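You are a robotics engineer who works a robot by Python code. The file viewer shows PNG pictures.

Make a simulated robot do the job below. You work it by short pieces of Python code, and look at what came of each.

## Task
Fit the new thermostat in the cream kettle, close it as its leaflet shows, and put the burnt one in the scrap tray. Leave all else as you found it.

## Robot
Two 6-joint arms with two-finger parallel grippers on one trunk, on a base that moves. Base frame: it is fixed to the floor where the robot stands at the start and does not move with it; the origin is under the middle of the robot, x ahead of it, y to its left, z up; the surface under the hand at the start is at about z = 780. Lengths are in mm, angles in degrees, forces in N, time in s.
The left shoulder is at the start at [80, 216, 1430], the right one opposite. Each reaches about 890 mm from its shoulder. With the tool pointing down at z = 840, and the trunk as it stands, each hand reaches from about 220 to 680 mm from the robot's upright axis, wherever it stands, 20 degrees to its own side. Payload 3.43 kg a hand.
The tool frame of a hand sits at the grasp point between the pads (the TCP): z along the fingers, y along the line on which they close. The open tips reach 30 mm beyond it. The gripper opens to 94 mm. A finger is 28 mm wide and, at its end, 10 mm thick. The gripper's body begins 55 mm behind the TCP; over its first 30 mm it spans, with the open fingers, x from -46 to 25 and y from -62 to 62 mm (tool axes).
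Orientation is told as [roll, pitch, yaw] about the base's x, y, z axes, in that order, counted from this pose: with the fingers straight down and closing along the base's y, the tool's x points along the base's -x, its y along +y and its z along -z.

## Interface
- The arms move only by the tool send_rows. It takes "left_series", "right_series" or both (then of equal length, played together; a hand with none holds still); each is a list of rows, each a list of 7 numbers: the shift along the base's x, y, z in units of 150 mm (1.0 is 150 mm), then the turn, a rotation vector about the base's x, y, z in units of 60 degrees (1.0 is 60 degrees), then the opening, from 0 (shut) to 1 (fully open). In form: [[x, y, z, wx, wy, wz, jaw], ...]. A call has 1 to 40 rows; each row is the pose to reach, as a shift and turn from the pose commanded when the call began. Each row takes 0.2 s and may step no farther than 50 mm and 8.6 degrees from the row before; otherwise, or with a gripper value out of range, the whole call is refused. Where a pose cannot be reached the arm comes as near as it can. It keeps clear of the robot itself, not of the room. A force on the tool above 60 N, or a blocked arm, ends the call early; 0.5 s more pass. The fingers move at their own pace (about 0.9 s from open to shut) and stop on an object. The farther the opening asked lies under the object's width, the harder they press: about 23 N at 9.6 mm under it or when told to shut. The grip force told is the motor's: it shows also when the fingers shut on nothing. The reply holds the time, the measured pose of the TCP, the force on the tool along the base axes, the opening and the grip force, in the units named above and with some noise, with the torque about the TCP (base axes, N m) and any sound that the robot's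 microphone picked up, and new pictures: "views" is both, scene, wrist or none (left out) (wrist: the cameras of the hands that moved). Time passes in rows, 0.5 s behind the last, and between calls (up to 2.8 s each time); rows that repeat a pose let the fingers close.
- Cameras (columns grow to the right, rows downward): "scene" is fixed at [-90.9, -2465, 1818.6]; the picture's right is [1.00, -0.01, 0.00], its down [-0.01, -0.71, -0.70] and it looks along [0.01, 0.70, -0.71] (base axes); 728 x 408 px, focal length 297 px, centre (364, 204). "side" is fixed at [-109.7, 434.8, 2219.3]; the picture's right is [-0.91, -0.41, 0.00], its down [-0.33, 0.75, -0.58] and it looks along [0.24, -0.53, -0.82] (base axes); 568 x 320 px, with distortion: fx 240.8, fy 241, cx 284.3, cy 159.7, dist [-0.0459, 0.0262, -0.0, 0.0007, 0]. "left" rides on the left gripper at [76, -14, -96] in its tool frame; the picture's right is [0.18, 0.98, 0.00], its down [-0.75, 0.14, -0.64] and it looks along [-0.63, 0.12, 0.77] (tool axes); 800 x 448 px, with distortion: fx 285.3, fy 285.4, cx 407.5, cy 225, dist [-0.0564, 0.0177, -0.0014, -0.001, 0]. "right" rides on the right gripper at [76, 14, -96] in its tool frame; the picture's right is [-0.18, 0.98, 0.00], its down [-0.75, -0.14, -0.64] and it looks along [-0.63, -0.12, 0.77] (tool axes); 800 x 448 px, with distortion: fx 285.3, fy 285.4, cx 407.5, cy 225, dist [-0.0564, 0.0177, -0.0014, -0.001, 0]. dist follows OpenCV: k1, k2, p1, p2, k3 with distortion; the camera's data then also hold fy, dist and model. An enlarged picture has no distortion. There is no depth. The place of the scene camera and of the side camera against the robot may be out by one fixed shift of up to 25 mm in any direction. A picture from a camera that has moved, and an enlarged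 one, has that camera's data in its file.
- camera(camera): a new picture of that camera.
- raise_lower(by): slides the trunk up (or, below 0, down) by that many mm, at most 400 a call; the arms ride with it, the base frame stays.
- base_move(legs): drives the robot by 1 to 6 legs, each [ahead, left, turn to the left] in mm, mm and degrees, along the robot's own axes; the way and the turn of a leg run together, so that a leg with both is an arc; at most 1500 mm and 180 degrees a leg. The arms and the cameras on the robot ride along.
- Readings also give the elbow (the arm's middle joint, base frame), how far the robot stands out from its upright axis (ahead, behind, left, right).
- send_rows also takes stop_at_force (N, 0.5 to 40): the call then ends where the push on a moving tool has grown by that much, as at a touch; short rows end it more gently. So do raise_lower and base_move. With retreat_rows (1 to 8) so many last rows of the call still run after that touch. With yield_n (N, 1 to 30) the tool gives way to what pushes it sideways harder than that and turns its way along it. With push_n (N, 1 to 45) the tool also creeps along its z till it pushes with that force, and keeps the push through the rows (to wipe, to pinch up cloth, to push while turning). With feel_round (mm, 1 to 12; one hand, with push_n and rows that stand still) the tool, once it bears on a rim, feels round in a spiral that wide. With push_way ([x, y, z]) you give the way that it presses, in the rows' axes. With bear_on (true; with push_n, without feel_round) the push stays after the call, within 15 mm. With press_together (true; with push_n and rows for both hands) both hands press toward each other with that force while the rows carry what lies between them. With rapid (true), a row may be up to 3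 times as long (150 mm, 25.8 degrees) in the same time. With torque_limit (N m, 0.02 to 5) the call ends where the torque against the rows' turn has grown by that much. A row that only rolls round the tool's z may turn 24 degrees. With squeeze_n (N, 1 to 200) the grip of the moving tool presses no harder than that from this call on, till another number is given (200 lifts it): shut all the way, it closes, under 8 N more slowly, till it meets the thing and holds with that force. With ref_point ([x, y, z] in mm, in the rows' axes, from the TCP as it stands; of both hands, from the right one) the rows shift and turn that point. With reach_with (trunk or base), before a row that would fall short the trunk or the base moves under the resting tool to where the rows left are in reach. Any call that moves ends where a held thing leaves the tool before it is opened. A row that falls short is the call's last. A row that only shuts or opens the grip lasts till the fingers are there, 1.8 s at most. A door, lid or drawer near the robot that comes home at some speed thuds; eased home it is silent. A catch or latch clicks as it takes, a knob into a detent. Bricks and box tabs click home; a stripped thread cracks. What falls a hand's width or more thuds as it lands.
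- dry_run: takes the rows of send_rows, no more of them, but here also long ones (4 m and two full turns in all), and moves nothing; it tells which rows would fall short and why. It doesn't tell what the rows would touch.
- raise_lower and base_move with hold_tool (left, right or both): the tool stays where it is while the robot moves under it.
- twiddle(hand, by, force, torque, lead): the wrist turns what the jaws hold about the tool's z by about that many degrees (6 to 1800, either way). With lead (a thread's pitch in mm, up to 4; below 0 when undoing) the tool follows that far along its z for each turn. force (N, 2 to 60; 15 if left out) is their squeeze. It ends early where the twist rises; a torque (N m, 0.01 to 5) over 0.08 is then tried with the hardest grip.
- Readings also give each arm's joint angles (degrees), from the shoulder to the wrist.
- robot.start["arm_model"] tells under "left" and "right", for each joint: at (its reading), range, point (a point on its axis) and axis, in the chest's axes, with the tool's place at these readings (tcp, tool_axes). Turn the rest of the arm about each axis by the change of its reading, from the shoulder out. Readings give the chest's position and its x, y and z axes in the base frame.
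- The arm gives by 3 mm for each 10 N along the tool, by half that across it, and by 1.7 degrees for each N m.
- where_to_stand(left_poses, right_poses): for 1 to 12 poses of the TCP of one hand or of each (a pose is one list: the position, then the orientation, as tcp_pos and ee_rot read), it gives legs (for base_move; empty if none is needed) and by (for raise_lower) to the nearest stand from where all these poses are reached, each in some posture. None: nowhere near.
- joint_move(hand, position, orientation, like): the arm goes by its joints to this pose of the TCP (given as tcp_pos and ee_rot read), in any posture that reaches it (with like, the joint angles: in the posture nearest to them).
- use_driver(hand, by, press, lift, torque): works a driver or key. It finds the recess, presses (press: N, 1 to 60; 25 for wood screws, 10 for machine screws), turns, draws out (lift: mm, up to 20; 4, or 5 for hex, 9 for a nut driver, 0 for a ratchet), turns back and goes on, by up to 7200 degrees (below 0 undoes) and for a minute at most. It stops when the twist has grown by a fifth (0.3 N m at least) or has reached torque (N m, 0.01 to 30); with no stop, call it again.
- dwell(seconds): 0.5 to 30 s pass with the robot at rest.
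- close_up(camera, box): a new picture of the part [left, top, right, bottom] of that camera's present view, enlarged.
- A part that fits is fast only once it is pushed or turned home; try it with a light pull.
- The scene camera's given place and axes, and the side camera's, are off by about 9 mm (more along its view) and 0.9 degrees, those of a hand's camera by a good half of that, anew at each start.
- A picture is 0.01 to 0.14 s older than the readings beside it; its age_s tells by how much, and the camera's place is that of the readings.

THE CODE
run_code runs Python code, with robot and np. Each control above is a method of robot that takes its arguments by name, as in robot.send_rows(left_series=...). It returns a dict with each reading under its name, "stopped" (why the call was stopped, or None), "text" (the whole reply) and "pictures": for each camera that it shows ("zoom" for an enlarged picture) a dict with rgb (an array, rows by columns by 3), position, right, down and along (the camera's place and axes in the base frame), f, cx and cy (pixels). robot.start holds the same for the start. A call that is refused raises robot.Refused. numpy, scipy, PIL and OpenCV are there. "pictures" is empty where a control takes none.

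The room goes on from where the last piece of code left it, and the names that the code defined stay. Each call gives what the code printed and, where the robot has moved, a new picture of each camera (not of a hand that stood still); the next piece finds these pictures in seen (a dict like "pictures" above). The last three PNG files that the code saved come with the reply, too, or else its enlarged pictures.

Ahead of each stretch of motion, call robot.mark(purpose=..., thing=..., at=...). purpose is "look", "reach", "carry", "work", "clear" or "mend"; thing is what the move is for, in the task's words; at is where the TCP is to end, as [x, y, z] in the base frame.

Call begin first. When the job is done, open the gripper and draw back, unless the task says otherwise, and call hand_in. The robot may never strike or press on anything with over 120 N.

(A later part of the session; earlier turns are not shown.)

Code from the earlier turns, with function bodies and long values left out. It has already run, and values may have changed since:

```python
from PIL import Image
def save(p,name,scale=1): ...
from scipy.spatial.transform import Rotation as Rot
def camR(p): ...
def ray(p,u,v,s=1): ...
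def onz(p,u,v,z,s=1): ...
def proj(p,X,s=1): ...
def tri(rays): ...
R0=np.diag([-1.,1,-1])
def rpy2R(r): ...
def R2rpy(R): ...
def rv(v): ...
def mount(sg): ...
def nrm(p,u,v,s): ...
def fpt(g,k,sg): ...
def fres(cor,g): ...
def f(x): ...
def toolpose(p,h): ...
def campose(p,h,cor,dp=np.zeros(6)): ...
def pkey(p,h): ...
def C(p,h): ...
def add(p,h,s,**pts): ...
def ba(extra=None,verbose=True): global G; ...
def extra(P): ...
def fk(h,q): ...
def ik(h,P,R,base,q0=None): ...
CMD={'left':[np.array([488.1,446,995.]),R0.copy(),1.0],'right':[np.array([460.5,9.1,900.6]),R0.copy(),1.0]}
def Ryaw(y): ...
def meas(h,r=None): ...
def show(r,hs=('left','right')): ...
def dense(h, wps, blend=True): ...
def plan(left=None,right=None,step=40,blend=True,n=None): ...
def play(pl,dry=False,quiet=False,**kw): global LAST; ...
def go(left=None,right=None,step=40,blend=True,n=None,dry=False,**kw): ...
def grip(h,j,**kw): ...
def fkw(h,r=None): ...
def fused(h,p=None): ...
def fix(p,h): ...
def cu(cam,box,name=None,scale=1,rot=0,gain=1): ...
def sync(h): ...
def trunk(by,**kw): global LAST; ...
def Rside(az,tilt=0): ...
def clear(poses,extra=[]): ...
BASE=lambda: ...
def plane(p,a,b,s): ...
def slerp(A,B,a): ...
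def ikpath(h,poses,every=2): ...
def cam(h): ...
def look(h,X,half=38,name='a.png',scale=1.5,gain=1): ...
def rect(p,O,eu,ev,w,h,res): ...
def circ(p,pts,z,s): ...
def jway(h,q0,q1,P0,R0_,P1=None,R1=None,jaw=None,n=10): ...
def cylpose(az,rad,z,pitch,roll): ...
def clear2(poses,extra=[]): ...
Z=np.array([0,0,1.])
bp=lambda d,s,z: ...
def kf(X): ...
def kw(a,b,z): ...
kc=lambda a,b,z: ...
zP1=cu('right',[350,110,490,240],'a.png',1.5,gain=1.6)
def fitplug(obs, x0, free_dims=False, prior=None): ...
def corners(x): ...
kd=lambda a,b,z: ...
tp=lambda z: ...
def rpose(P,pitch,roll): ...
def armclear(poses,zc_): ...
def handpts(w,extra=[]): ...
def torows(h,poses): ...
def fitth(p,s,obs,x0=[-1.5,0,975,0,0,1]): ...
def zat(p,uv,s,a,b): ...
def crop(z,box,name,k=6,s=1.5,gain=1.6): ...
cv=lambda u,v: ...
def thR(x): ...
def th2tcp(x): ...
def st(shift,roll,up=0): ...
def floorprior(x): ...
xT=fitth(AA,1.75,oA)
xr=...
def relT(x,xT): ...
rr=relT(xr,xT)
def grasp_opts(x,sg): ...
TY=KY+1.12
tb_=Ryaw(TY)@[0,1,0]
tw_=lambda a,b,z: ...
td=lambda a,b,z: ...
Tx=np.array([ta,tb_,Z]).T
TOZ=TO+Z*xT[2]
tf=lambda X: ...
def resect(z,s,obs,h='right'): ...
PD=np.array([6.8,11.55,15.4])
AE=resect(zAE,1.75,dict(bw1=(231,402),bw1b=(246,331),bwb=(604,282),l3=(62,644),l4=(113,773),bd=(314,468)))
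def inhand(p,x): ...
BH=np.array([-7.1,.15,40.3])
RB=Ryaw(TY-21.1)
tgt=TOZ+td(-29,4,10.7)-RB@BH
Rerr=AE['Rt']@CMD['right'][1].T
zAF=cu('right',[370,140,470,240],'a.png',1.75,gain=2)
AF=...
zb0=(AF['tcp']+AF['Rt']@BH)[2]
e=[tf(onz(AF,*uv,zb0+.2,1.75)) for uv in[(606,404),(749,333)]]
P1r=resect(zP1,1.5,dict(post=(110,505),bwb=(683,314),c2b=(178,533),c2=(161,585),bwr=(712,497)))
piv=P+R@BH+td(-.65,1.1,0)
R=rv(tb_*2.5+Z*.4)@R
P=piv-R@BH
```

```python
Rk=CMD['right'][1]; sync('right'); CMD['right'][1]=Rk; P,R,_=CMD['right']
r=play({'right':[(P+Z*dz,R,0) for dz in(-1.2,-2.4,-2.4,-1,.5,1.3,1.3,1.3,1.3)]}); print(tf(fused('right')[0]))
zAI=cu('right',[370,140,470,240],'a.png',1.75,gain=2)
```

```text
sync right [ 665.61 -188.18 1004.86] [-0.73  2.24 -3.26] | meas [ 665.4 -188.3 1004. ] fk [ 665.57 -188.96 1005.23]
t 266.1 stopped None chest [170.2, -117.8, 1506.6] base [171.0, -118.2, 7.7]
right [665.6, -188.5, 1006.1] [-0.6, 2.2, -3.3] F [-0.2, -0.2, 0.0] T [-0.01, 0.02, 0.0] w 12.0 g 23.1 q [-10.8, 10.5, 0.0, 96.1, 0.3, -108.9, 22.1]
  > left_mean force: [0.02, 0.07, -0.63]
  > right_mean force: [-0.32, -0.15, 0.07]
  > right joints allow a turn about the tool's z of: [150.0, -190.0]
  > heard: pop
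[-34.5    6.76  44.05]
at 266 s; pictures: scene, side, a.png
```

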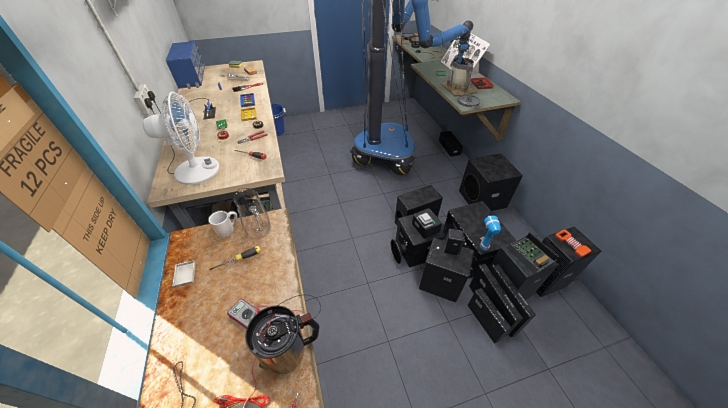

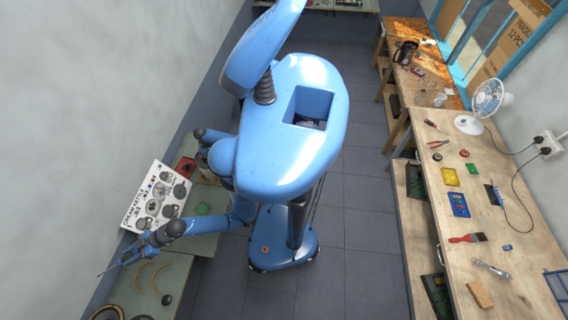

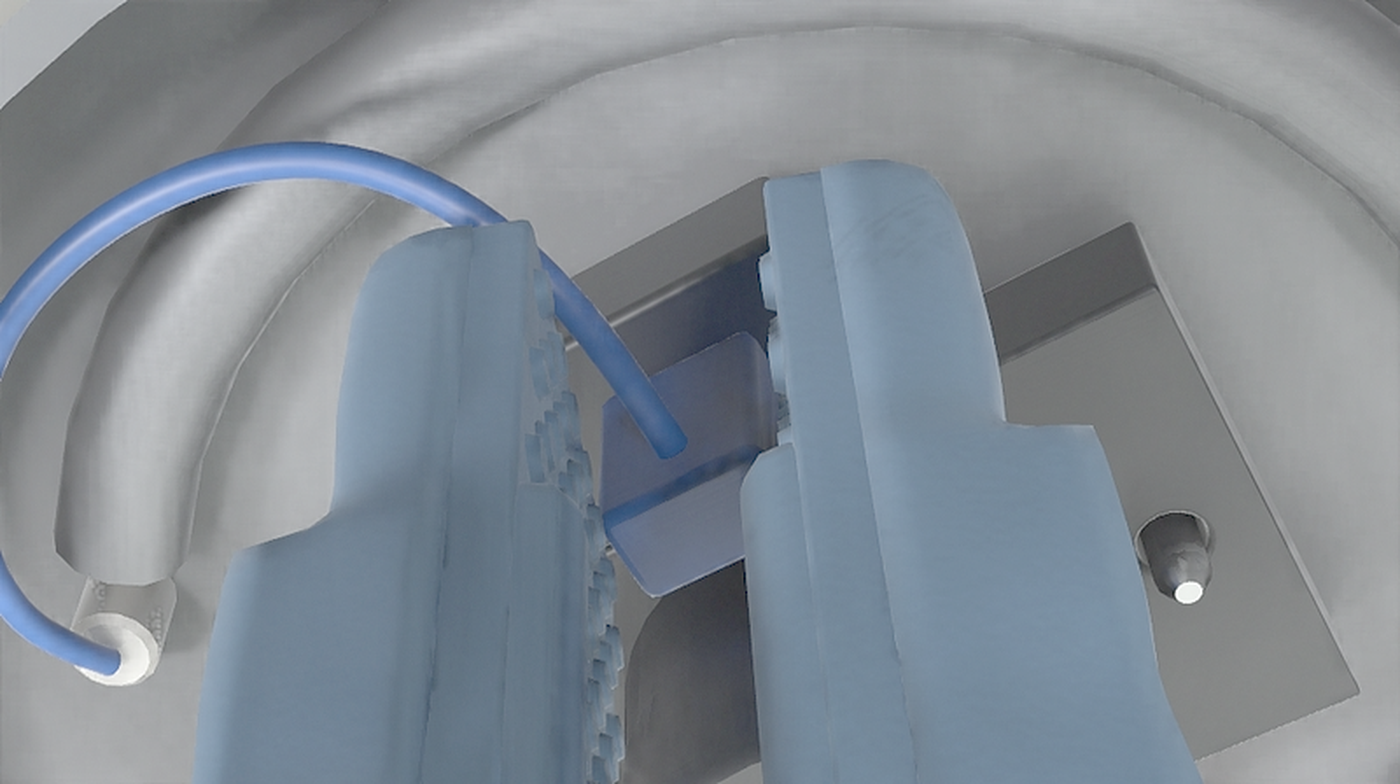

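```python
P,R,_=CMD['right']
robot.mark(purpose='work',thing='blue plug (press home again)',at=(P-Z*2.3).tolist())
r=play({'right':[(P+Z*dz+td(-.3,0,0),R,0) for dz in(3,6.5,8,7,5,3,1,-1,-2.5,-3.7,-4.7,-4.7,-4.7,-4.7)]},stop_at_force=12); print(tf(fused('right')[0]))
zAJ=cu('right',[370,140,470,240],'a.png',1.75,gain=2)
```

```text
t 269.1 stopped None chest [168.3, -117.6, 1506.6] base [170.9, -118.2, 7.7]
right [666.7, -188.4, 1004.7] [-0.7, 2.0, -3.2] F [-0.6, -0.7, 10.3] T [0.0, -0.02, 0.05] w 12.0 g 23.2 q [-10.8, 10.4, 0.0, 95.7, 0.2, -108.3, 22.0]
  > left_mean force: [-0.2, -0.3, -0.76]
  > right_mean force: [-0.61, -0.58, 10.13]
  > right joints allow a turn about the tool's z of: [150.0, -190.0]
  > heard: snap
[-35.06   7.01  42.08]
at 269 s; pictures: scene, side, a.png
```

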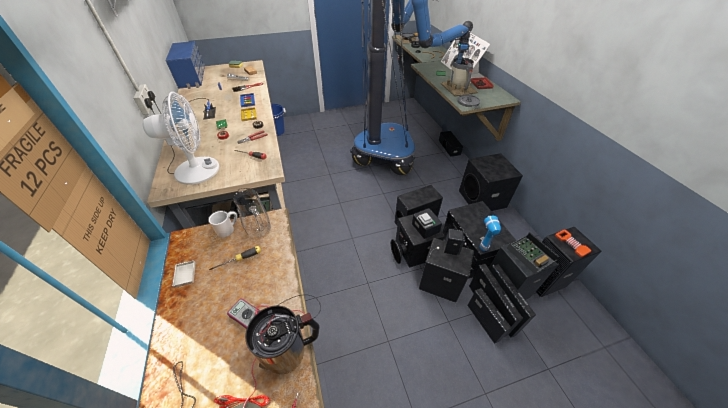

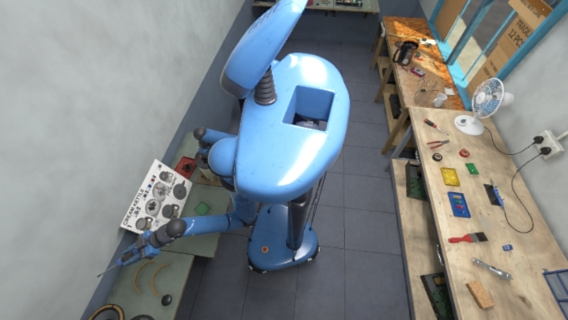

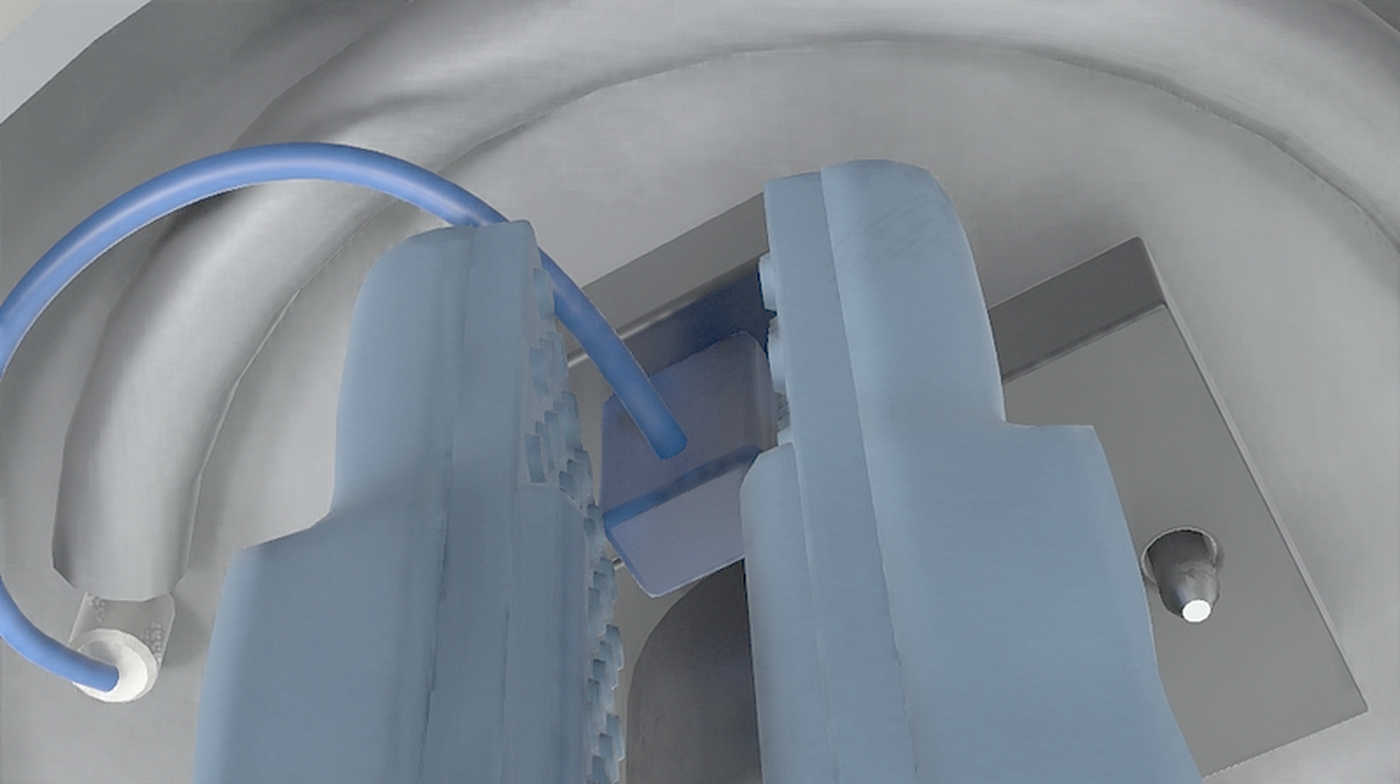

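```python
P,R,_=CMD['right']
robot.mark(purpose='work',thing='blue plug (light pull to check)',at=(P+Z*3).tolist())
r=play({'right':[(P+Z*dz,R,0) for dz in(1.3,2.4,3.1,3.1,3.1,3.1)]}); print(tf(fused('right')[0]))
```

```text
t 270.4 stopped None chest [170.4, -117.9, 1506.4] base [171.0, -118.2, 7.7]
right [666.8, -188.4, 1004.8] [-0.5, 2.1, -3.1] F [0.4, 0.2, 4.0] T [0.05, -0.06, 0.06] w 12.0 g 23.2 q [-10.8, 10.4, 0.0, 95.8, 0.2, -108.5, 22.0]
  > left_mean force: [0.26, -0.13, -1.28]
  > right_mean force: [-0.35, -0.44, 3.49]
  > right joints allow a turn about the tool's z of: [150.0, -190.0]
[-34.36   6.07  42.13]
at 270 s; pictures: scene, side
```

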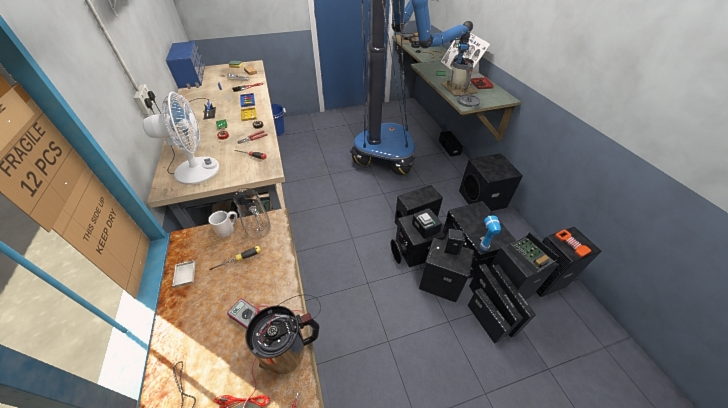

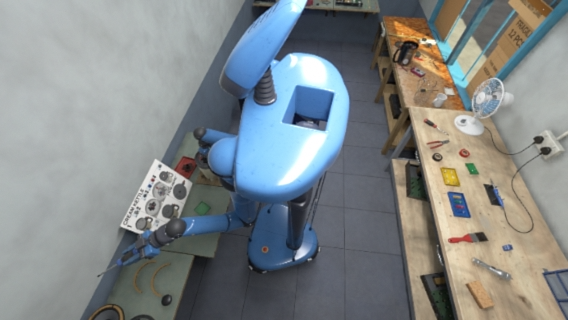

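```python
P,R,_=CMD['right']
r=play({'right':[(P+Z*dz,R,0) for dz in(.9,1.5,1.5,1.5,1.5)]}); print(tf(fused('right')[0]))
```

```text
t 271.5 stopped None chest [170.9, -117.8, 1506.4] base [170.9, -118.2, 7.7]
right [666.7, -188.6, 1006.6] [-0.5, 2.1, -3.2] F [0.1, -0.4, 0.2] T [-0.04, 0.03, -0.01] w 12.0 g 22.9 q [-10.8, 10.5, 0.0, 96.1, 0.3, -108.9, 22.1]
  > left_mean force: [0.01, -0.08, -0.9]
  > right_mean force: [-0.15, 0.04, 0.21]
  > right joints allow a turn about the tool's z of: [150.0, -190.0]
  > heard: pop
[-34.24   6.26  44.  ]
at 272 s; pictures: scene, side
```

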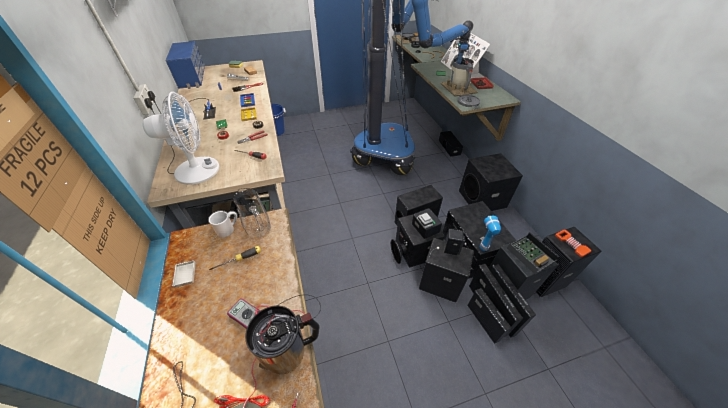

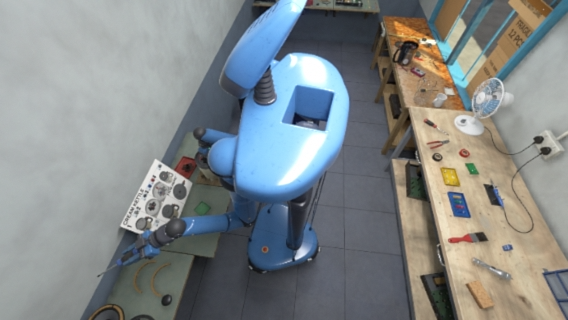

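```python
P,R,_=CMD['right']
robot.mark(purpose='work',thing='blue plug (press home again)',at=(P-Z*2).tolist())
r=play({'right':[(P+Z*dz+td(-.3,0,0),R,0) for dz in(3,6.5,8,7,5,3,1,-1,-2.5,-3.7,-4.7,-5.4,-5.4,-4,-2.8,-2.4,-2.4,-2.4,-2.4)]},stop_at_force=18); print(tf(fused('right')[0]))
def lightpull(h='right',goal=-.8,stepz=.25,maxn=8):
    for i in range(maxn):
        P,R,j=CMD[h]; r=play({h:[(P+Z*stepz,R,j)]*4},quiet=True); F=r[h+'_mean force']; hd=[l for l in r['text'].split('\n') if 'heard' in l]
        print(i,F,tf(fused(h)[0]),hd)
        if F[2]<goal or hd: break
robot.mark(purpose='work',thing='blue plug (light pull to check)',at=(P-Z*2).tolist())
if 'snap' in r['text'] and 'pop' not in r['text'] and r['right_mean force'][2]>-.8: lightpull(maxn=5)
```

```text
t 275.5 stopped None chest [170.9, -117.9, 1506.4] base [171.0, -118.2, 7.7]
right [665.9, -188.7, 1002.7] [-0.6, 2.0, -3.2] F [1.9, -0.1, 3.1] T [0.0, -0.07, 0.05] w 11.9 g 23.1 q [-10.9, 10.3, 0.0, 96.0, 0.2, -108.4, 22.1]
  > left_mean force: [0.22, 0.0, -0.56]
  > right_mean force: [1.31, -0.84, 3.64]
  > right joints allow a turn about the tool's z of: [150.0, -190.0]
  > heard: snap
[-34.85   6.55  41.63]
0 [1.92, -0.53, 3.55] [-34.85   6.56  41.63] []
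1 [1.55, -0.48, 3.45] [-34.86   6.56  41.63] []
2 [2.15, -0.4, 3.17] [-34.85   6.57  41.65] []
3 [1.98, -0.44, 1.3] [-35.2    6.4   42.01] []
4 [2.14, -0.8, 1.34] [-35.13   6.38  42.01] []
at 280 s; pictures: scene, side
```

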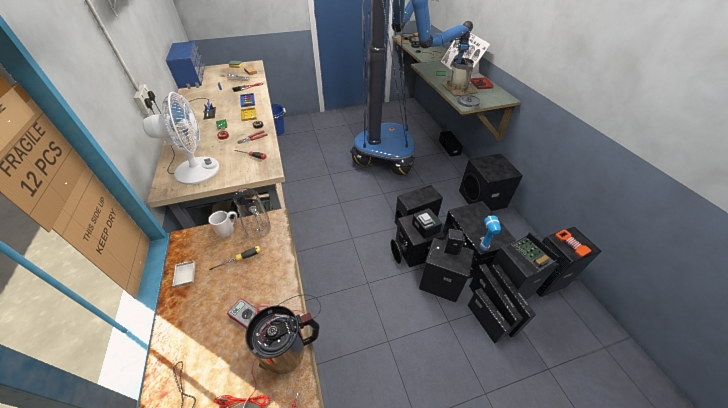

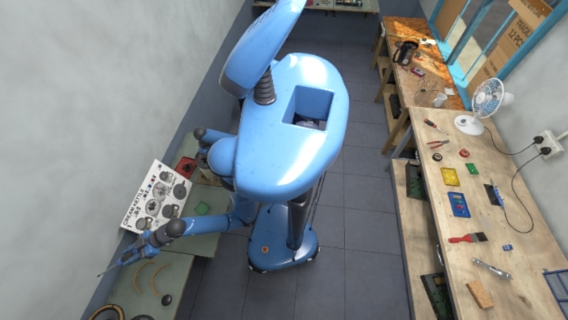

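```python
P,R,_=CMD['right']
r=play({'right':[(P+td(.3,0,.72),R,0)]*5}); print(tf(fused('right')[0]))
```

```text
t 281.1 stopped None chest [170.4, -118.5, 1506.6] base [170.9, -118.2, 7.7]
right [666.0, -188.7, 1002.8] [-0.6, 2.2, -3.2] F [-0.4, -0.1, -2.3] T [0.0, 0.01, 0.04] w 11.9 g 23.0 q [-10.8, 10.4, 0.0, 95.9, 0.3, -108.6, 22.0]
  > left_mean force: [-0.02, 0.1, -0.84]
  > right_mean force: [-0.23, -0.29, -0.86]
  > right joints allow a turn about the tool's z of: [150.0, -190.0]
[-34.66   6.28  41.61]
at 281 s; pictures: scene, side
```

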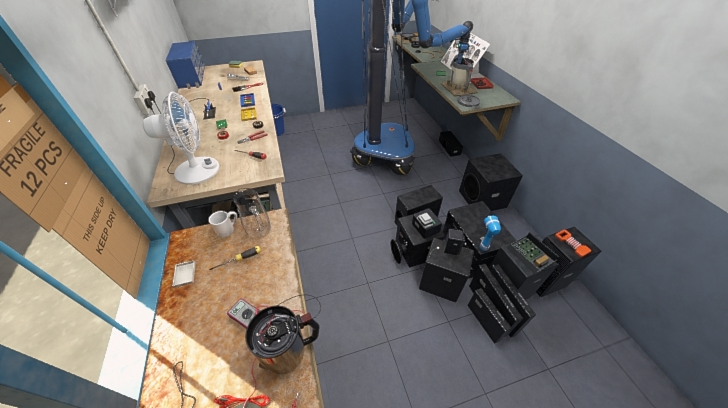

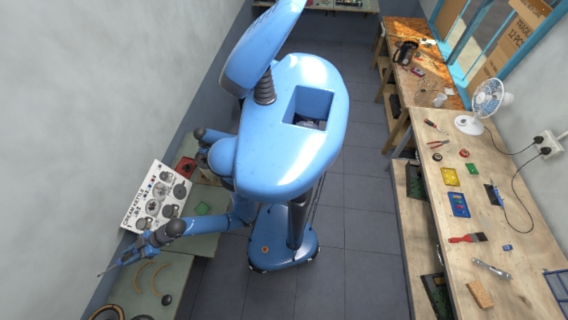

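```python
def boxd(X,c,R,h):
    l=np.abs((X-c)@R)-h; return (np.linalg.norm(np.maximum(l,0),axis=1)+np.minimum(l.max(1),0)).min()
def gclear(x,e,k,dep,w):
    R=Rot.from_euler('xyz',e,degrees=True).as_matrix(); Rp=Rot.from_euler('xyz',x[3:],degrees=True).as_matrix()
    T=x[:3]+Rp@[0,0,7.6-3]+R@[k,0,30-dep+3]
    tab=np.array([[29.4,b,z] for b in np.linspace(1,7,4) for z in(0,4,8)]); wing=np.array([[a,b,0] for a in(30,32,34,36) for b in np.linspace(-14,14,15)])
    dt=dwg=99; dw=99; de=99
    for s in(-1,1):
        c=T+R@[0,s*(w/2+5),-15]; dt=min(dt,boxd(tab,c,R,np.array([14,5,15]))); dwg=min(dwg,boxd(wing,c,R,np.array([14,5,15])))
        for z in(-30,-10): dw=min(dw,72.8-np.linalg.norm((T+R@[14,s*(w/2+10),z])[:2]))
        de=min(de,(T+R@[0,s*(w/2+10),-30])[2]+5)
    return T,np.array([dt,dwg,dw,de])
for e in([0,0,-12],[-6,-4,-14],[-9,-7,-15],[-9,0,-15]):
    for k in(7.5,9):
        print(e,k,*gclear(rr,e,k,6,17.5))
P,R,_=CMD['right']
robot.mark(purpose='clear',thing='blue plug',at=(P+Z*20).tolist())
r=play({'right':[(P-Z*1,R,.2)]*3+[(P+Z*3,R,.2),(P+Z*10,R,.2),(P+Z*18,R,.2)]})
zAK=cu('right',[370,140,470,240],'b.png',1.5,gain=2)
if 'pop' not in r['text']:
    e=[-7,-5,-14]; T,_=gclear(rr,e,8.5,6,17.5); RR=Tx@Rot.from_euler('xyz',e,degrees=True).as_matrix()@R0
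    robot.mark(purpose='reach',thing='red plug',at=(TOZ+Tx@T).tolist())
    r=go(right=[(TOZ+td(30,8,63),RR,.2),(TOZ+Tx@T+Z*22,RR,.2)],step=40,blend=10); print(tf(fused('right')[0]))
    zAL=cu('right',[330,70,510,220],'a.png',1.75,gain=1.7)
```

```text
[0, 0, -12] 7.5 [47.92 10.2  30.97] [2.2  0.97 2.45 5.97]
[0, 0, -12] 9 [49.39  9.89 30.97] [3.7  0.97 1.19 5.97]
[-6, -4, -14] 7.5 [46.71 13.14 31.28] [1.45 1.52 2.25 4.57]
[-6, -4, -14] 9 [48.16 12.78 31.39] [2.95 1.59 1.04 4.67]
[-9, -7, -15] 7.5 [45.73 14.76 31.36] [0.97 1.68 2.21 4.04]
[-9, -7, -15] 9 [47.17 14.37 31.54] [2.47 1.82 0.98 4.22]
[-9, 0, -15] 7.5 [48.92 13.9  30.64] [1.52 2.38 0.85 3.08]
[-9, 0, -15] 9 [50.37 13.51 30.64] [ 3.02  2.38 -0.36  3.08]
t 283.2 stopped None chest [170.3, -118.4, 1506.7] base [170.9, -118.2, 7.7]
right [665.7, -188.2, 1022.1] [-1.1, 2.2, -3.2] F [0.6, 0.9, -0.7] T [0.01, 0.03, 0.0] w 19.1 g 0.0 q [-11.1, 11.1, 0.0, 98.3, -0.2, -111.9, 22.1]
  > right joints allow a turn about the tool's z of: [150.0, -190.0]
t 284.7 stopped None chest [170.3, -118.4, 1506.7] base [171.0, -118.2, 7.7]
right [742.5, -157.2, 1015.6] [-6.7, -5.4, 3.6] F [0.3, 1.1, -0.4] T [0.0, 0.0, 0.01] w 19.1 g 0.1 q [-15.0, 20.8, 0.0, 82.8, -8.3, -100.7, 17.9]
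  > right joints allow a turn about the tool's z of: [150.0, -190.0]
[47.66 13.32 53.55]
at 285 s; pictures: scene, right, side, b.png, a.png
```

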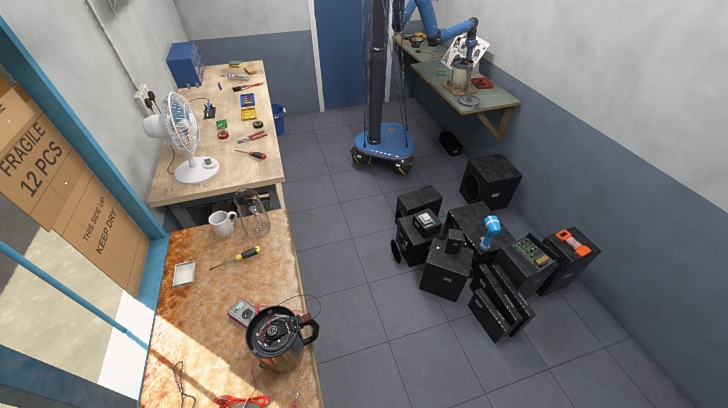

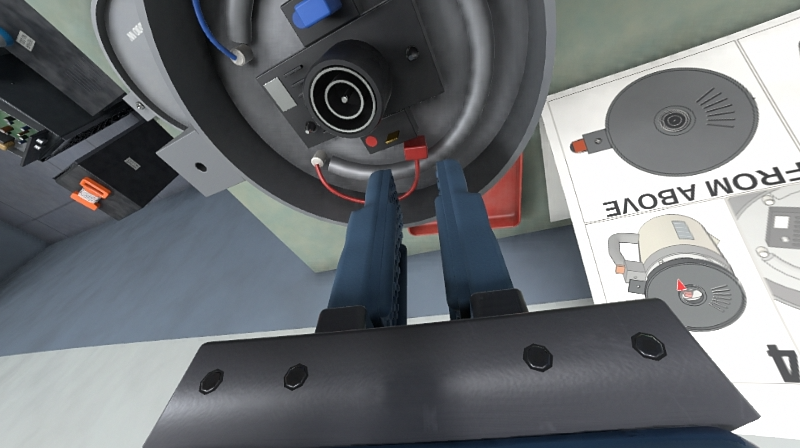

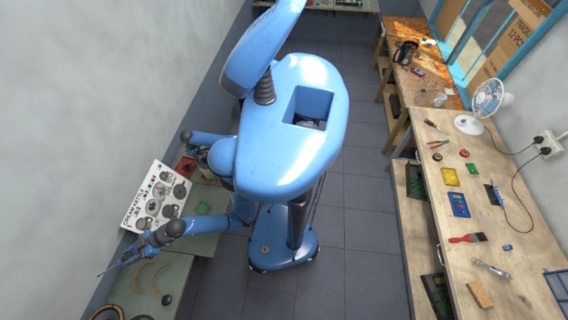

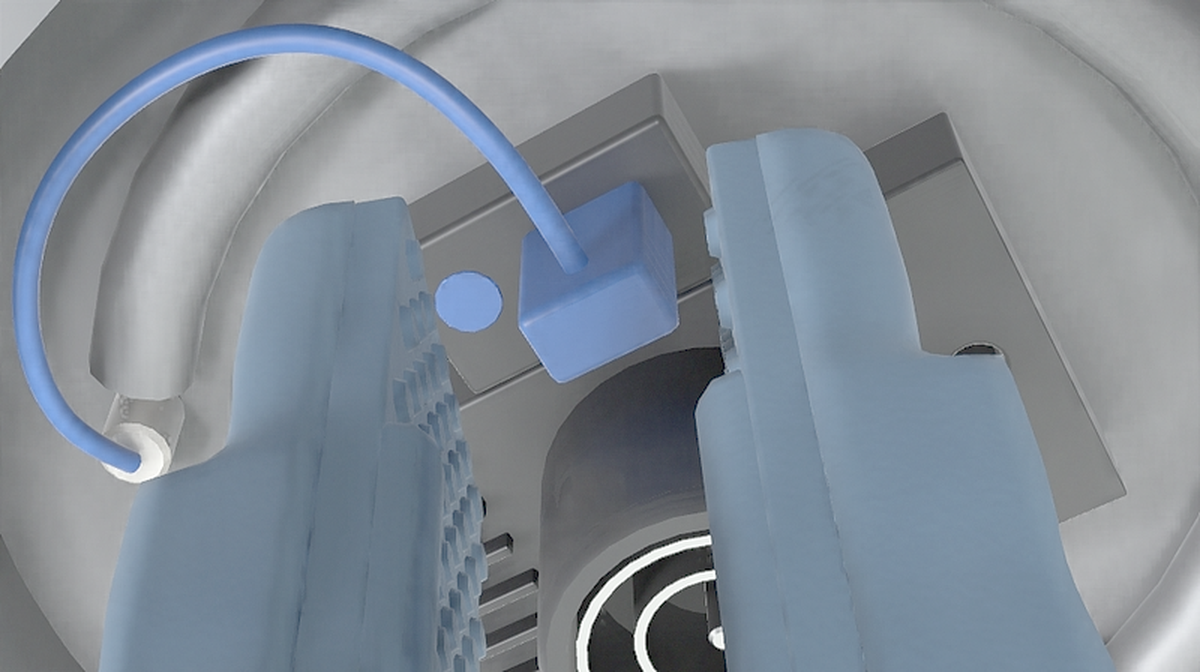

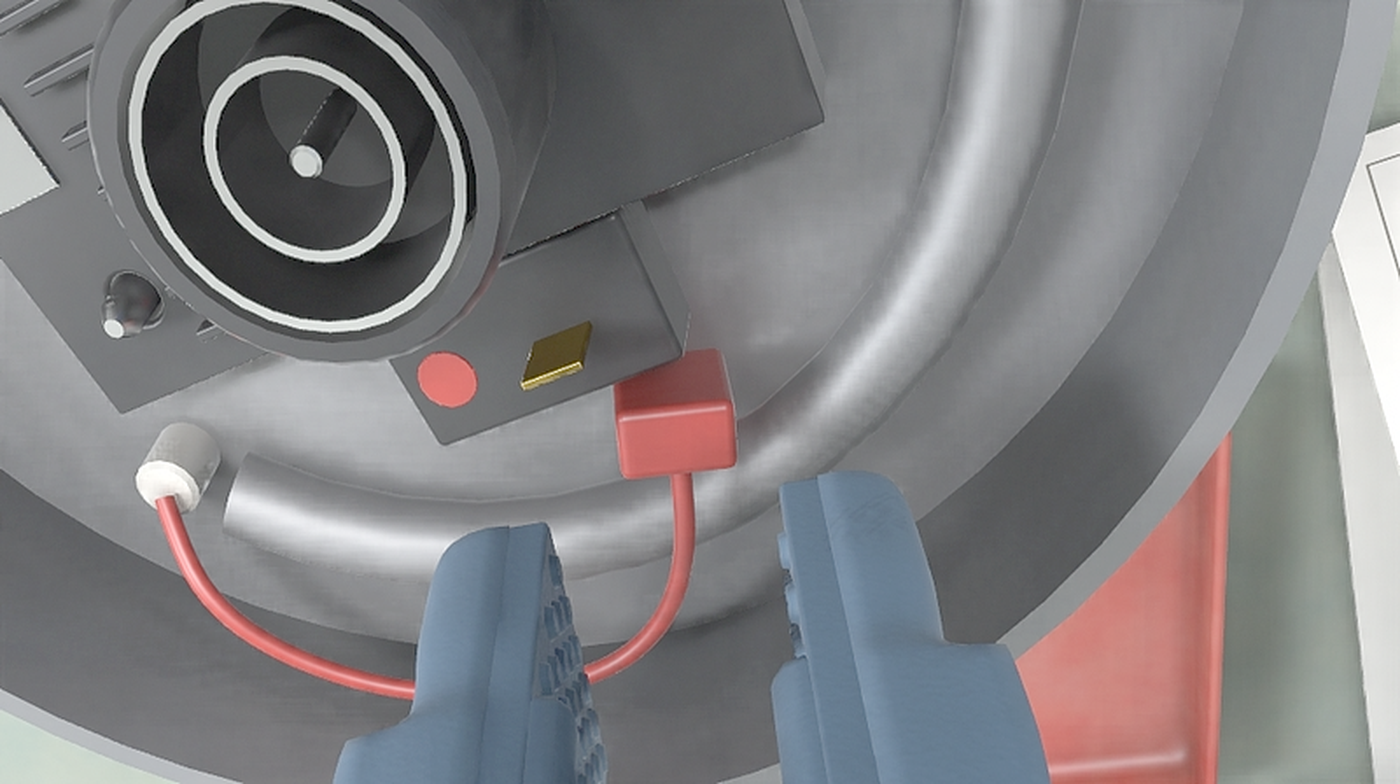

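```python
import inspect
pAL=resect(zAL,1.75,{'pin':(306,161),'c4':(824,122),'c1':(122,414),'rw':(683,355),'rw1':(443,446),'rd':(447,379),'pA':(113,328),'rtb':(592,321),'l4':(57,186)})
oAL=(pAL,1.75,[(-1,1,-1,721,348),(-1,-1,1,617,414),(-1,1,1,735,402),(1,1,1,737,466),(1,-1,1,623,480)])
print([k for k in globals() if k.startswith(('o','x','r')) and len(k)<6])
print(PD, rr, T, RR)
z=look('right',TOZ+Tx@np.array([35,5,0]),80,'a.png',1.75)
p=robot.camera(camera='right')['pictures']['right']; Image.fromarray(np.asarray(p['rgb'])).resize((1200,672)).save('b.png')
```

```text
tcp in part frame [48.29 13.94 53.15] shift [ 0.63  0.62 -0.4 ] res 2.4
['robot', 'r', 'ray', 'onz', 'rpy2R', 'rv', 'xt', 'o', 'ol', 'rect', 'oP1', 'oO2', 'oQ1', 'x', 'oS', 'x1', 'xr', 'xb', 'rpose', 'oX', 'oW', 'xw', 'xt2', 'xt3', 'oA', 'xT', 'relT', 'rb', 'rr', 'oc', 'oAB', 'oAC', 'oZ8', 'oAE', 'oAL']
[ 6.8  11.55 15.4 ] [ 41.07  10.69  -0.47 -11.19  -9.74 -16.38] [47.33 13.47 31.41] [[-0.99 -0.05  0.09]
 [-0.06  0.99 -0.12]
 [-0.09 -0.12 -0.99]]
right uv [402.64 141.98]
at 285 s; pictures: a.png, b.png
```

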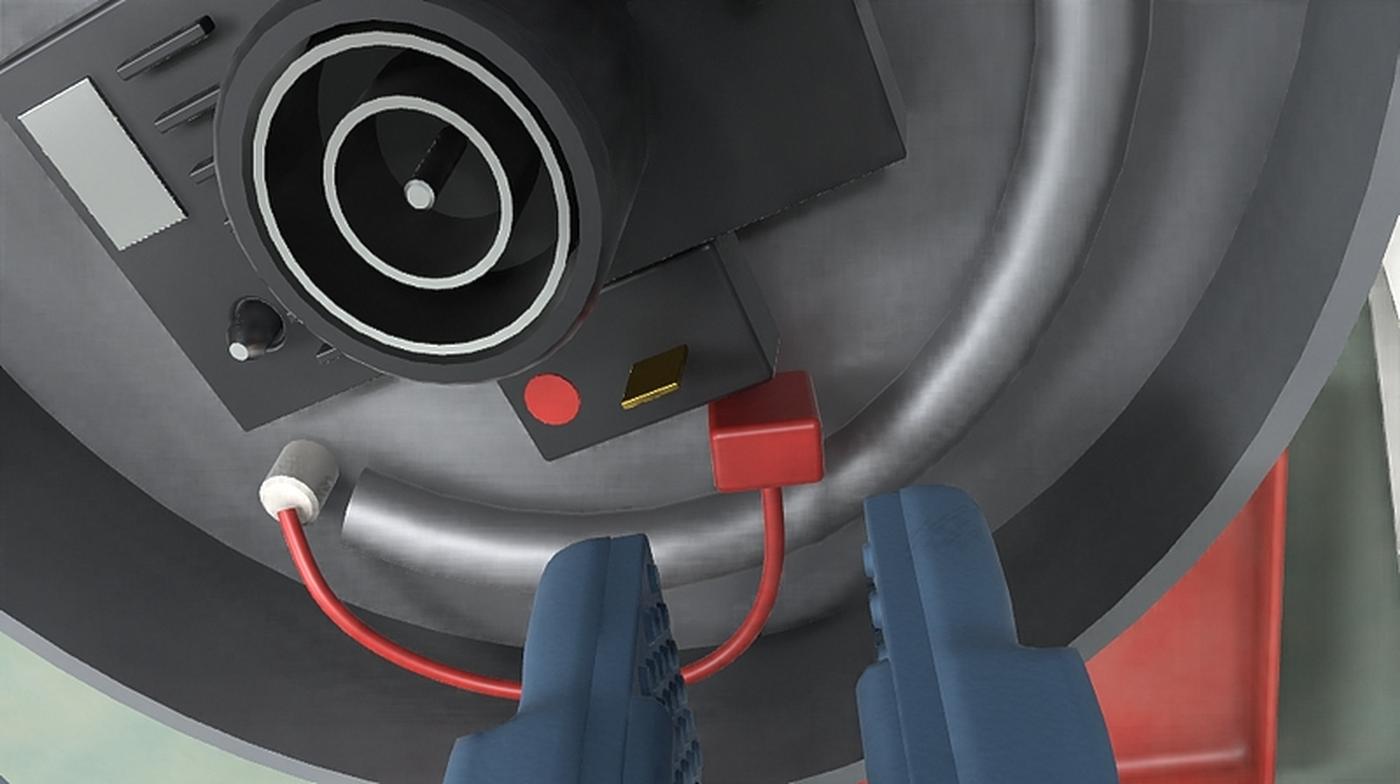

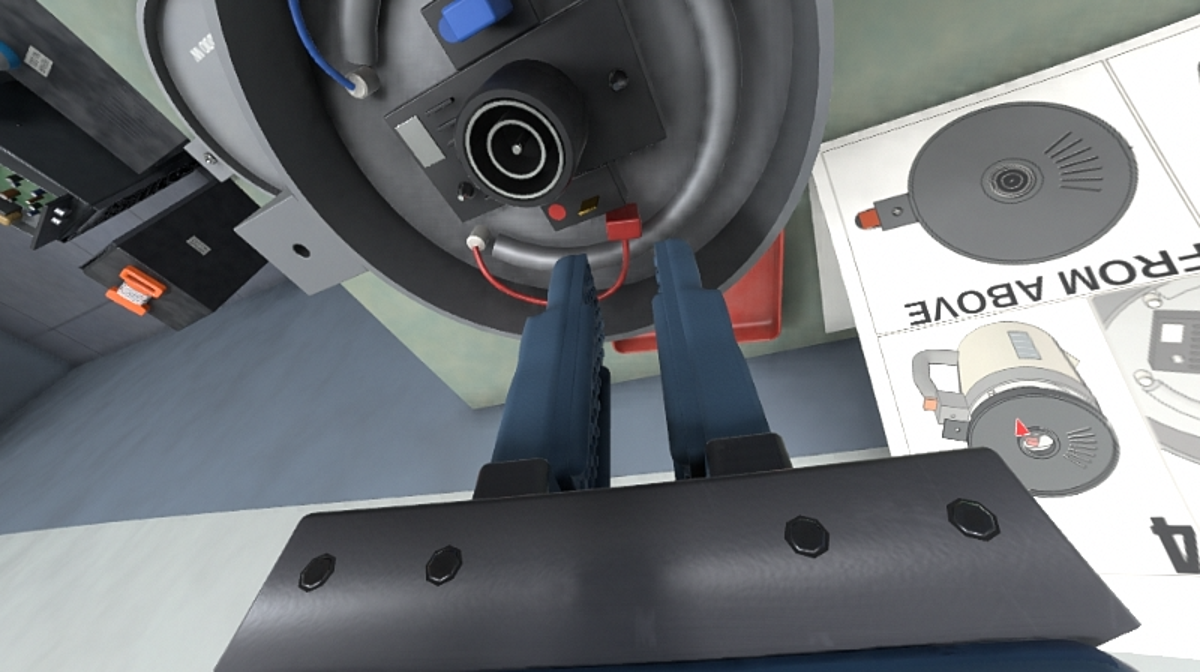

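```python
for k in ['oAB','oAC','oZ8','oAE','oA','oS']:
    v=globals()[k]; print(k,type(v), v if isinstance(v,(list,dict)) and len(str(v))<400 else len(v))
print(xr,xT,relT(xr,xT))
xr2=fitplug([oAL],xr,prior=lambda x:list((x[:3]-xr[:3])/[3,3,.7])+list((x[3:]-xr[3:])/10))
print(relT(xr2,xT))
xr3=fitplug([oAL],xr)
print(relT(xr3,xT))
print(inhand(pAL,xr2)); print(Rot.from_matrix(Tx.T@pAL['Rt']@np.diag([-1,1,-1])).as_euler('xyz',degrees=True))
```

```text
oAB <class 'list'> [(-1, -1, -1, 642, 367), (-1, 1, -1, 724, 314), (-1, -1, 1, 643, 441), (-1, 1, 1, 741, 385), (1, 1, 1, 776, 427), (1, -1, 1, 682, 485)]
oAC <class 'list'> [(-1, -1, -1, 638, 456), (-1, -1, 1, 639, 546), (-1, 1, 1, 741, 485), (1, 1, 1, 786, 532), (1, -1, 1, 686, 599)]
oZ8 <class 'list'> [(-1, 1, 1, 329, 449), (1, 1, 1, 446, 358), (1, -1, 1, 680, 563), (-1, -1, 1, 550, 663), (1, 1, -1, 521, 195), (1, -1, -1, 727, 400)]
oAE <class 'list'> [(-1, -1, -1, 606, 404), (-1, 1, -1, 749, 333), (-1, -1, 1, 602, 523), (-1, 1, 1, 752, 451), (1, -1, 1, 653, 601)]
oA <class 'dict'> {'pin': (692, 594), 'hB': (647.5, 289), 'c3': (462, 261), 'c4': (819, 193), 'c3b': (470, 233), 'c4b': (807, 167), 'rw': (969, 341), 'bw': (385, 444), 'rwb': (951, 311), 'l1': (716, 738), 'l2': (623, 751), 'l3': (614, 706)}
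oS <class 'list'> [(-1, -1, -1, 513, 304), (-1, 1, -1, 629, 284), (-1, -1, 1, 512, 386), (-1, 1, 1, 640, 364), (1, 1, 1, 646, 427), (1, -1, 1, 526, 448)]
[ 39.58  11.86 962.62 -11.19  -9.74 -15.27] [ -1.27   0.37 963.1    0.07   0.09   1.12] [ 41.07  10.69  -0.47 -11.19  -9.74 -16.38]
[ 39.87  11.22 961.88  -9.3   -9.42 -17.46] +- [0.33 0.19 0.61 0.63 0.7  0.75] res 1.4
[ 41.35  10.04  -1.22  -9.3   -9.42 -18.58]
[ 41.29  10.46 959.15  -8.88  -8.85 -17.35] +- [0.72 0.39 1.36 0.68 0.76 0.78] res 0.7
[ 42.75   9.25  -3.94  -8.88  -8.85 -18.47]
(array([10.87,  0.91, 53.86]), array([[-0.99, -0.09,  0.06],
       [-0.09,  0.99,  0.06],
       [-0.06,  0.05, -1.  ]]))
[ -6.78  -5.38 -13.96]
at 285 s; pictures: none, as the robot has not moved
```

```python
rr2=relT(xr2,xT)
for k in (8,9,9.5,10):
  for dep in (5,6,6.5):
    print(k,dep,gclear(rr2,[-7,-5,-14],k,dep,19))
print(gclear(rr,[-7,-5,-14],9.5,6,19))
```

```text
8 5 (array([47.09, 12.95, 31.64]), array([2.28, 2.1 , 1.45, 4.61]))
8 6 (array([47.15, 12.81, 30.66]), array([2.28, 1.1 , 1.45, 3.63]))
8 6.5 (array([47.17, 12.74, 30.16]), array([2.28, 0.6 , 1.45, 3.13]))
9 5 (array([48.06, 12.71, 31.73]), array([3.28, 2.1 , 0.62, 4.7 ]))
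9 6 (array([48.11, 12.57, 30.74]), array([3.28, 1.1 , 0.62, 3.71]))
9 6.5 (array([48.14, 12.5 , 30.25]), array([3.28, 0.6 , 0.62, 3.22]))
9.5 5 (array([48.54, 12.59, 31.78]), array([3.78, 2.12, 0.21, 4.74]))
9.5 6 (array([48.6 , 12.45, 30.79]), array([3.78, 1.13, 0.2 , 3.76]))
9.5 6.5 (array([48.62, 12.38, 30.29]), array([3.78, 0.66, 0.2 , 3.26]))
10 5 (array([49.02, 12.47, 31.82]), array([ 4.28,  2.21, -0.21,  4.79]))
10 6 (array([49.08, 12.33, 30.83]), array([ 4.28,  1.21, -0.22,  3.8 ]))
10 6.5 (array([49.11, 12.26, 30.34]), array([ 4.28,  0.71, -0.22,  3.31]))
(array([48.3 , 13.23, 31.5 ]), array([3.37, 1.9 , 0.23, 4.47]))
at 285 s; pictures: none, as the robot has not moved
```

```python
T=np.array([46.9,13.1,31.1])
d=Tx@(T-tf(pAL['tcp'])); P,R,j=CMD['right']; print(d)
robot.mark(purpose='reach',thing='red lead plug',at=list(map(float,P+d)))
r=go(right=[(P+d,R,j)],n=7,stop_at_force=2.5)
zAM=look('right',TOZ+Tx@np.array([33,5,0]),80,'a.png',1.75)
```

```text
[ -1.07  -1.22 -22.05]
t 286.3 stopped None chest [170.4, -118.3, 1506.7] base [171.0, -118.2, 7.7]
right [741.7, -158.4, 994.6] [-6.7, -5.4, 3.6] F [0.9, 0.6, 1.0] T [0.04, -0.04, -0.03] w 19.1 g 0.0 q [-14.8, 20.2, 0.0, 79.9, -8.2, -97.1, 18.3]
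  > right joints allow a turn about the tool's z of: [150.0, -190.0]
right uv [399.17 163.02]
at 286 s; pictures: scene, right, side, a.png
```

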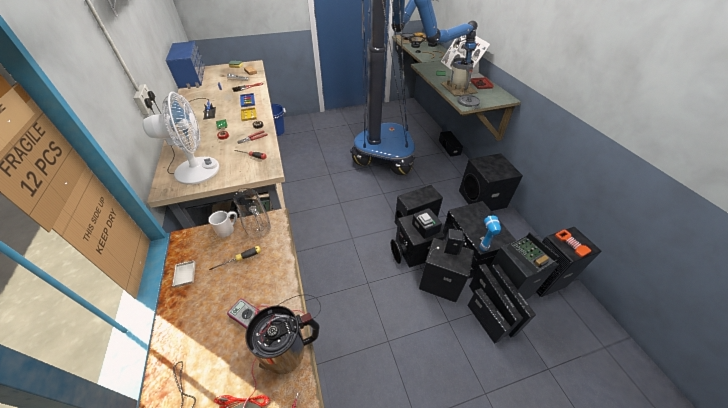

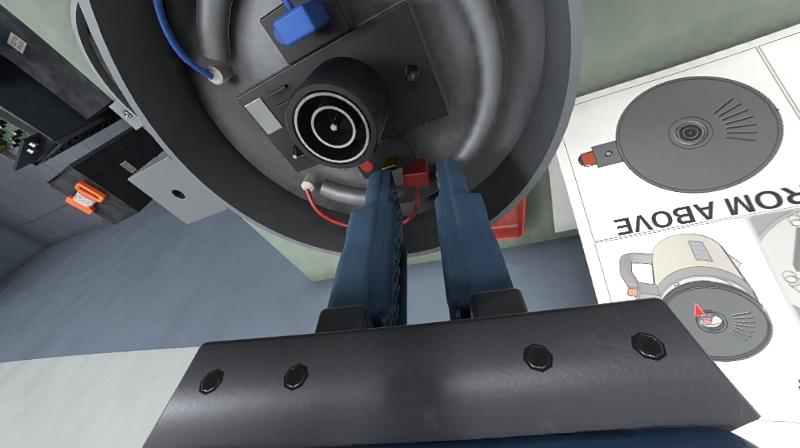

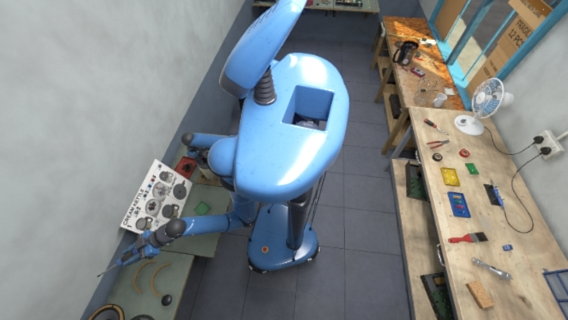

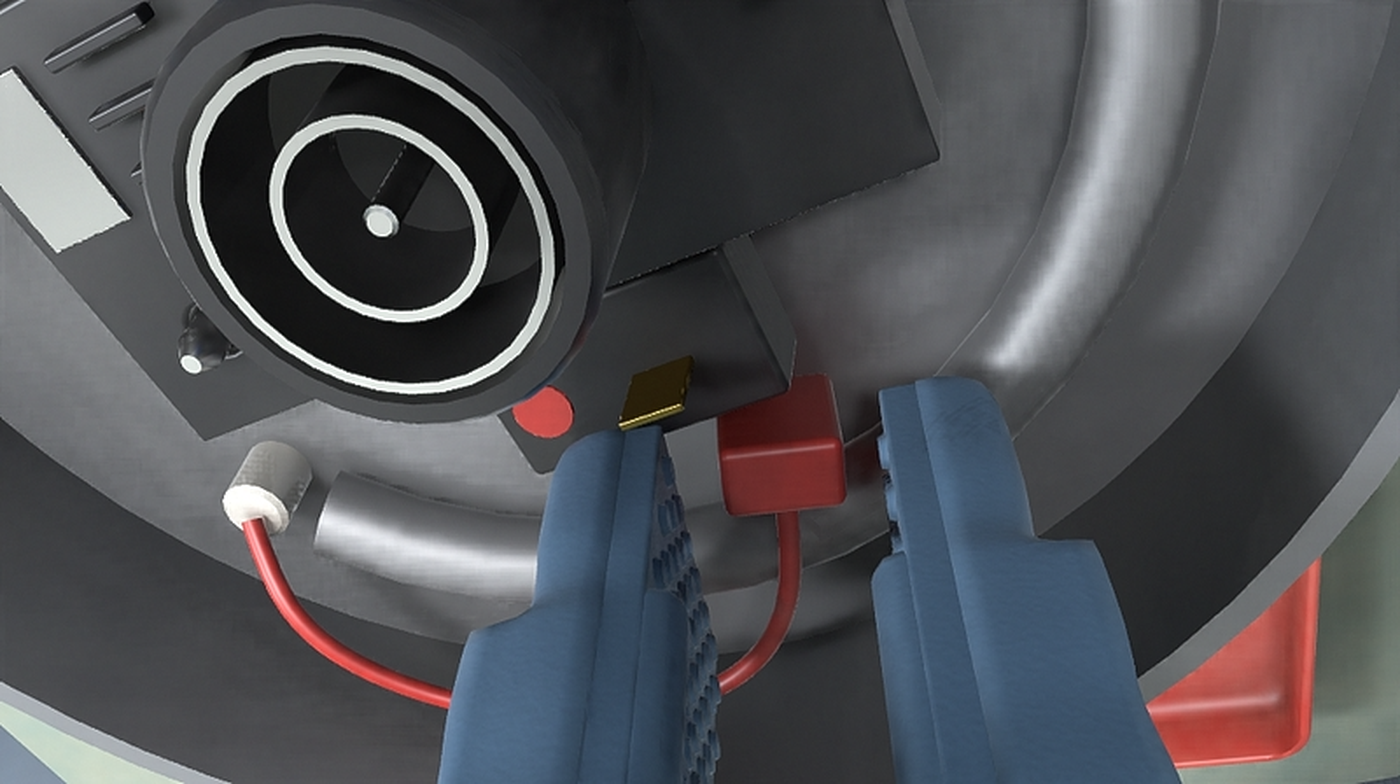

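```python
pAM=resect(zAM,1.75,{'pin':(380,222),'c4':(938,158),'c1':(205,440),'rw':(787,388),'rd':(543,412),'pA':(190,363),'rtb':(691,356),'l4':(130,217),'l1':(58,251)})
oAM=(pAM,1.75,[(-1,1,-1,830,375),(-1,-1,1,722,453),(-1,1,1,841,441),(1,1,1,845,503),(1,-1,1,728,516)])
xr2=fitplug([oAL,oAM],xr); print(relT(xr2,xT)); print(inhand(pAM,xr2))
xr2=fitplug([oAL,oAM],xr,prior=lambda x:list((x[:3]-xr[:3])/[3,3,.7])); print(relT(xr2,xT)); print(inhand(pAM,xr2))
```

```text
tcp in part frame [47.   12.74 32.23] shift [ 0.42  0.76 -0.28] res 3.8
[ 41.09  10.7  959.93  -8.67  -9.37 -17.27] +- [0.36 0.19 0.6  0.46 0.52 0.55] res 2.1
[ 42.56   9.5   -3.17  -8.67  -9.37 -18.39]
(array([ 6.88, -0.1 , 35.15]), array([[-0.99, -0.09,  0.06],
       [-0.08,  1.  ,  0.05],
       [-0.06,  0.04, -1.  ]]))
[ 40.43  11.05 961.08  -8.87  -9.65 -17.34] +- [0.27 0.15 0.45 0.45 0.51 0.54] res 2.5
[ 41.9    9.86  -2.02  -8.87  -9.65 -18.46]
(array([ 7.48, -0.06, 33.92]), array([[-0.99, -0.09,  0.06],
       [-0.08,  1.  ,  0.05],
       [-0.06,  0.04, -1.  ]]))
at 286 s; pictures: none, as the robot has not moved
```

```python
P,R,j=CMD['right']
r=go(right=[(P-Z*2.3,R,j)],n=3,stop_at_force=2.5)
print(tf(fused('right')[0]))
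r=grip('right',0.0)
zAN=look('right',TOZ+Tx@np.array([33,5,0]),80,'a.png',1.75)
```

```text
(CMD reset to measured)
t 287.4 stopped stopped in row 3 (right hand): the force on the tool changed by as much as was asked; the commanded pose now lies on the row's line, as far along as the tool got chest [169.6, -118.6, 1505.9] base [170.9, -118.2, 7.7]
right [741.2, -158.3, 994.6] [-6.7, -5.3, 3.6] F [-0.2, 0.0, 1.0] T [-0.03, 0.04, 0.03] w 18.8 g 0.1 q [-14.8, 20.3, 0.0, 79.7, -8.2, -97.2, 18.3]
  > right joints allow a turn about the tool's z of: [150.0, -190.0]
  > stopped in row 3 (right hand): the force on the tool changed by as much as was asked; the commanded pose now lies on the row's line, as far along as the tool got
[45.96 12.07 32.01]
t 288.1 stopped None chest [169.9, -118.5, 1505.9] base [171.0, -118.2, 7.7]
right [741.5, -158.0, 994.3] [-6.7, -5.3, 3.6] F [-0.5, 1.0, 0.2] T [0.0, 0.02, -0.02] w 10.7 g 23.1 q [-14.9, 20.3, 0.0, 79.7, -8.2, -97.1, 18.3]
  > left_mean force: [0.08, -0.12, -0.88]
  > right_mean force: [-0.29, -0.35, 0.56]
  > right joints allow a turn about the tool's z of: [150.0, -190.0]
right uv [397.78 164.83]
at 288 s; pictures: scene, right, side, a.png
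```

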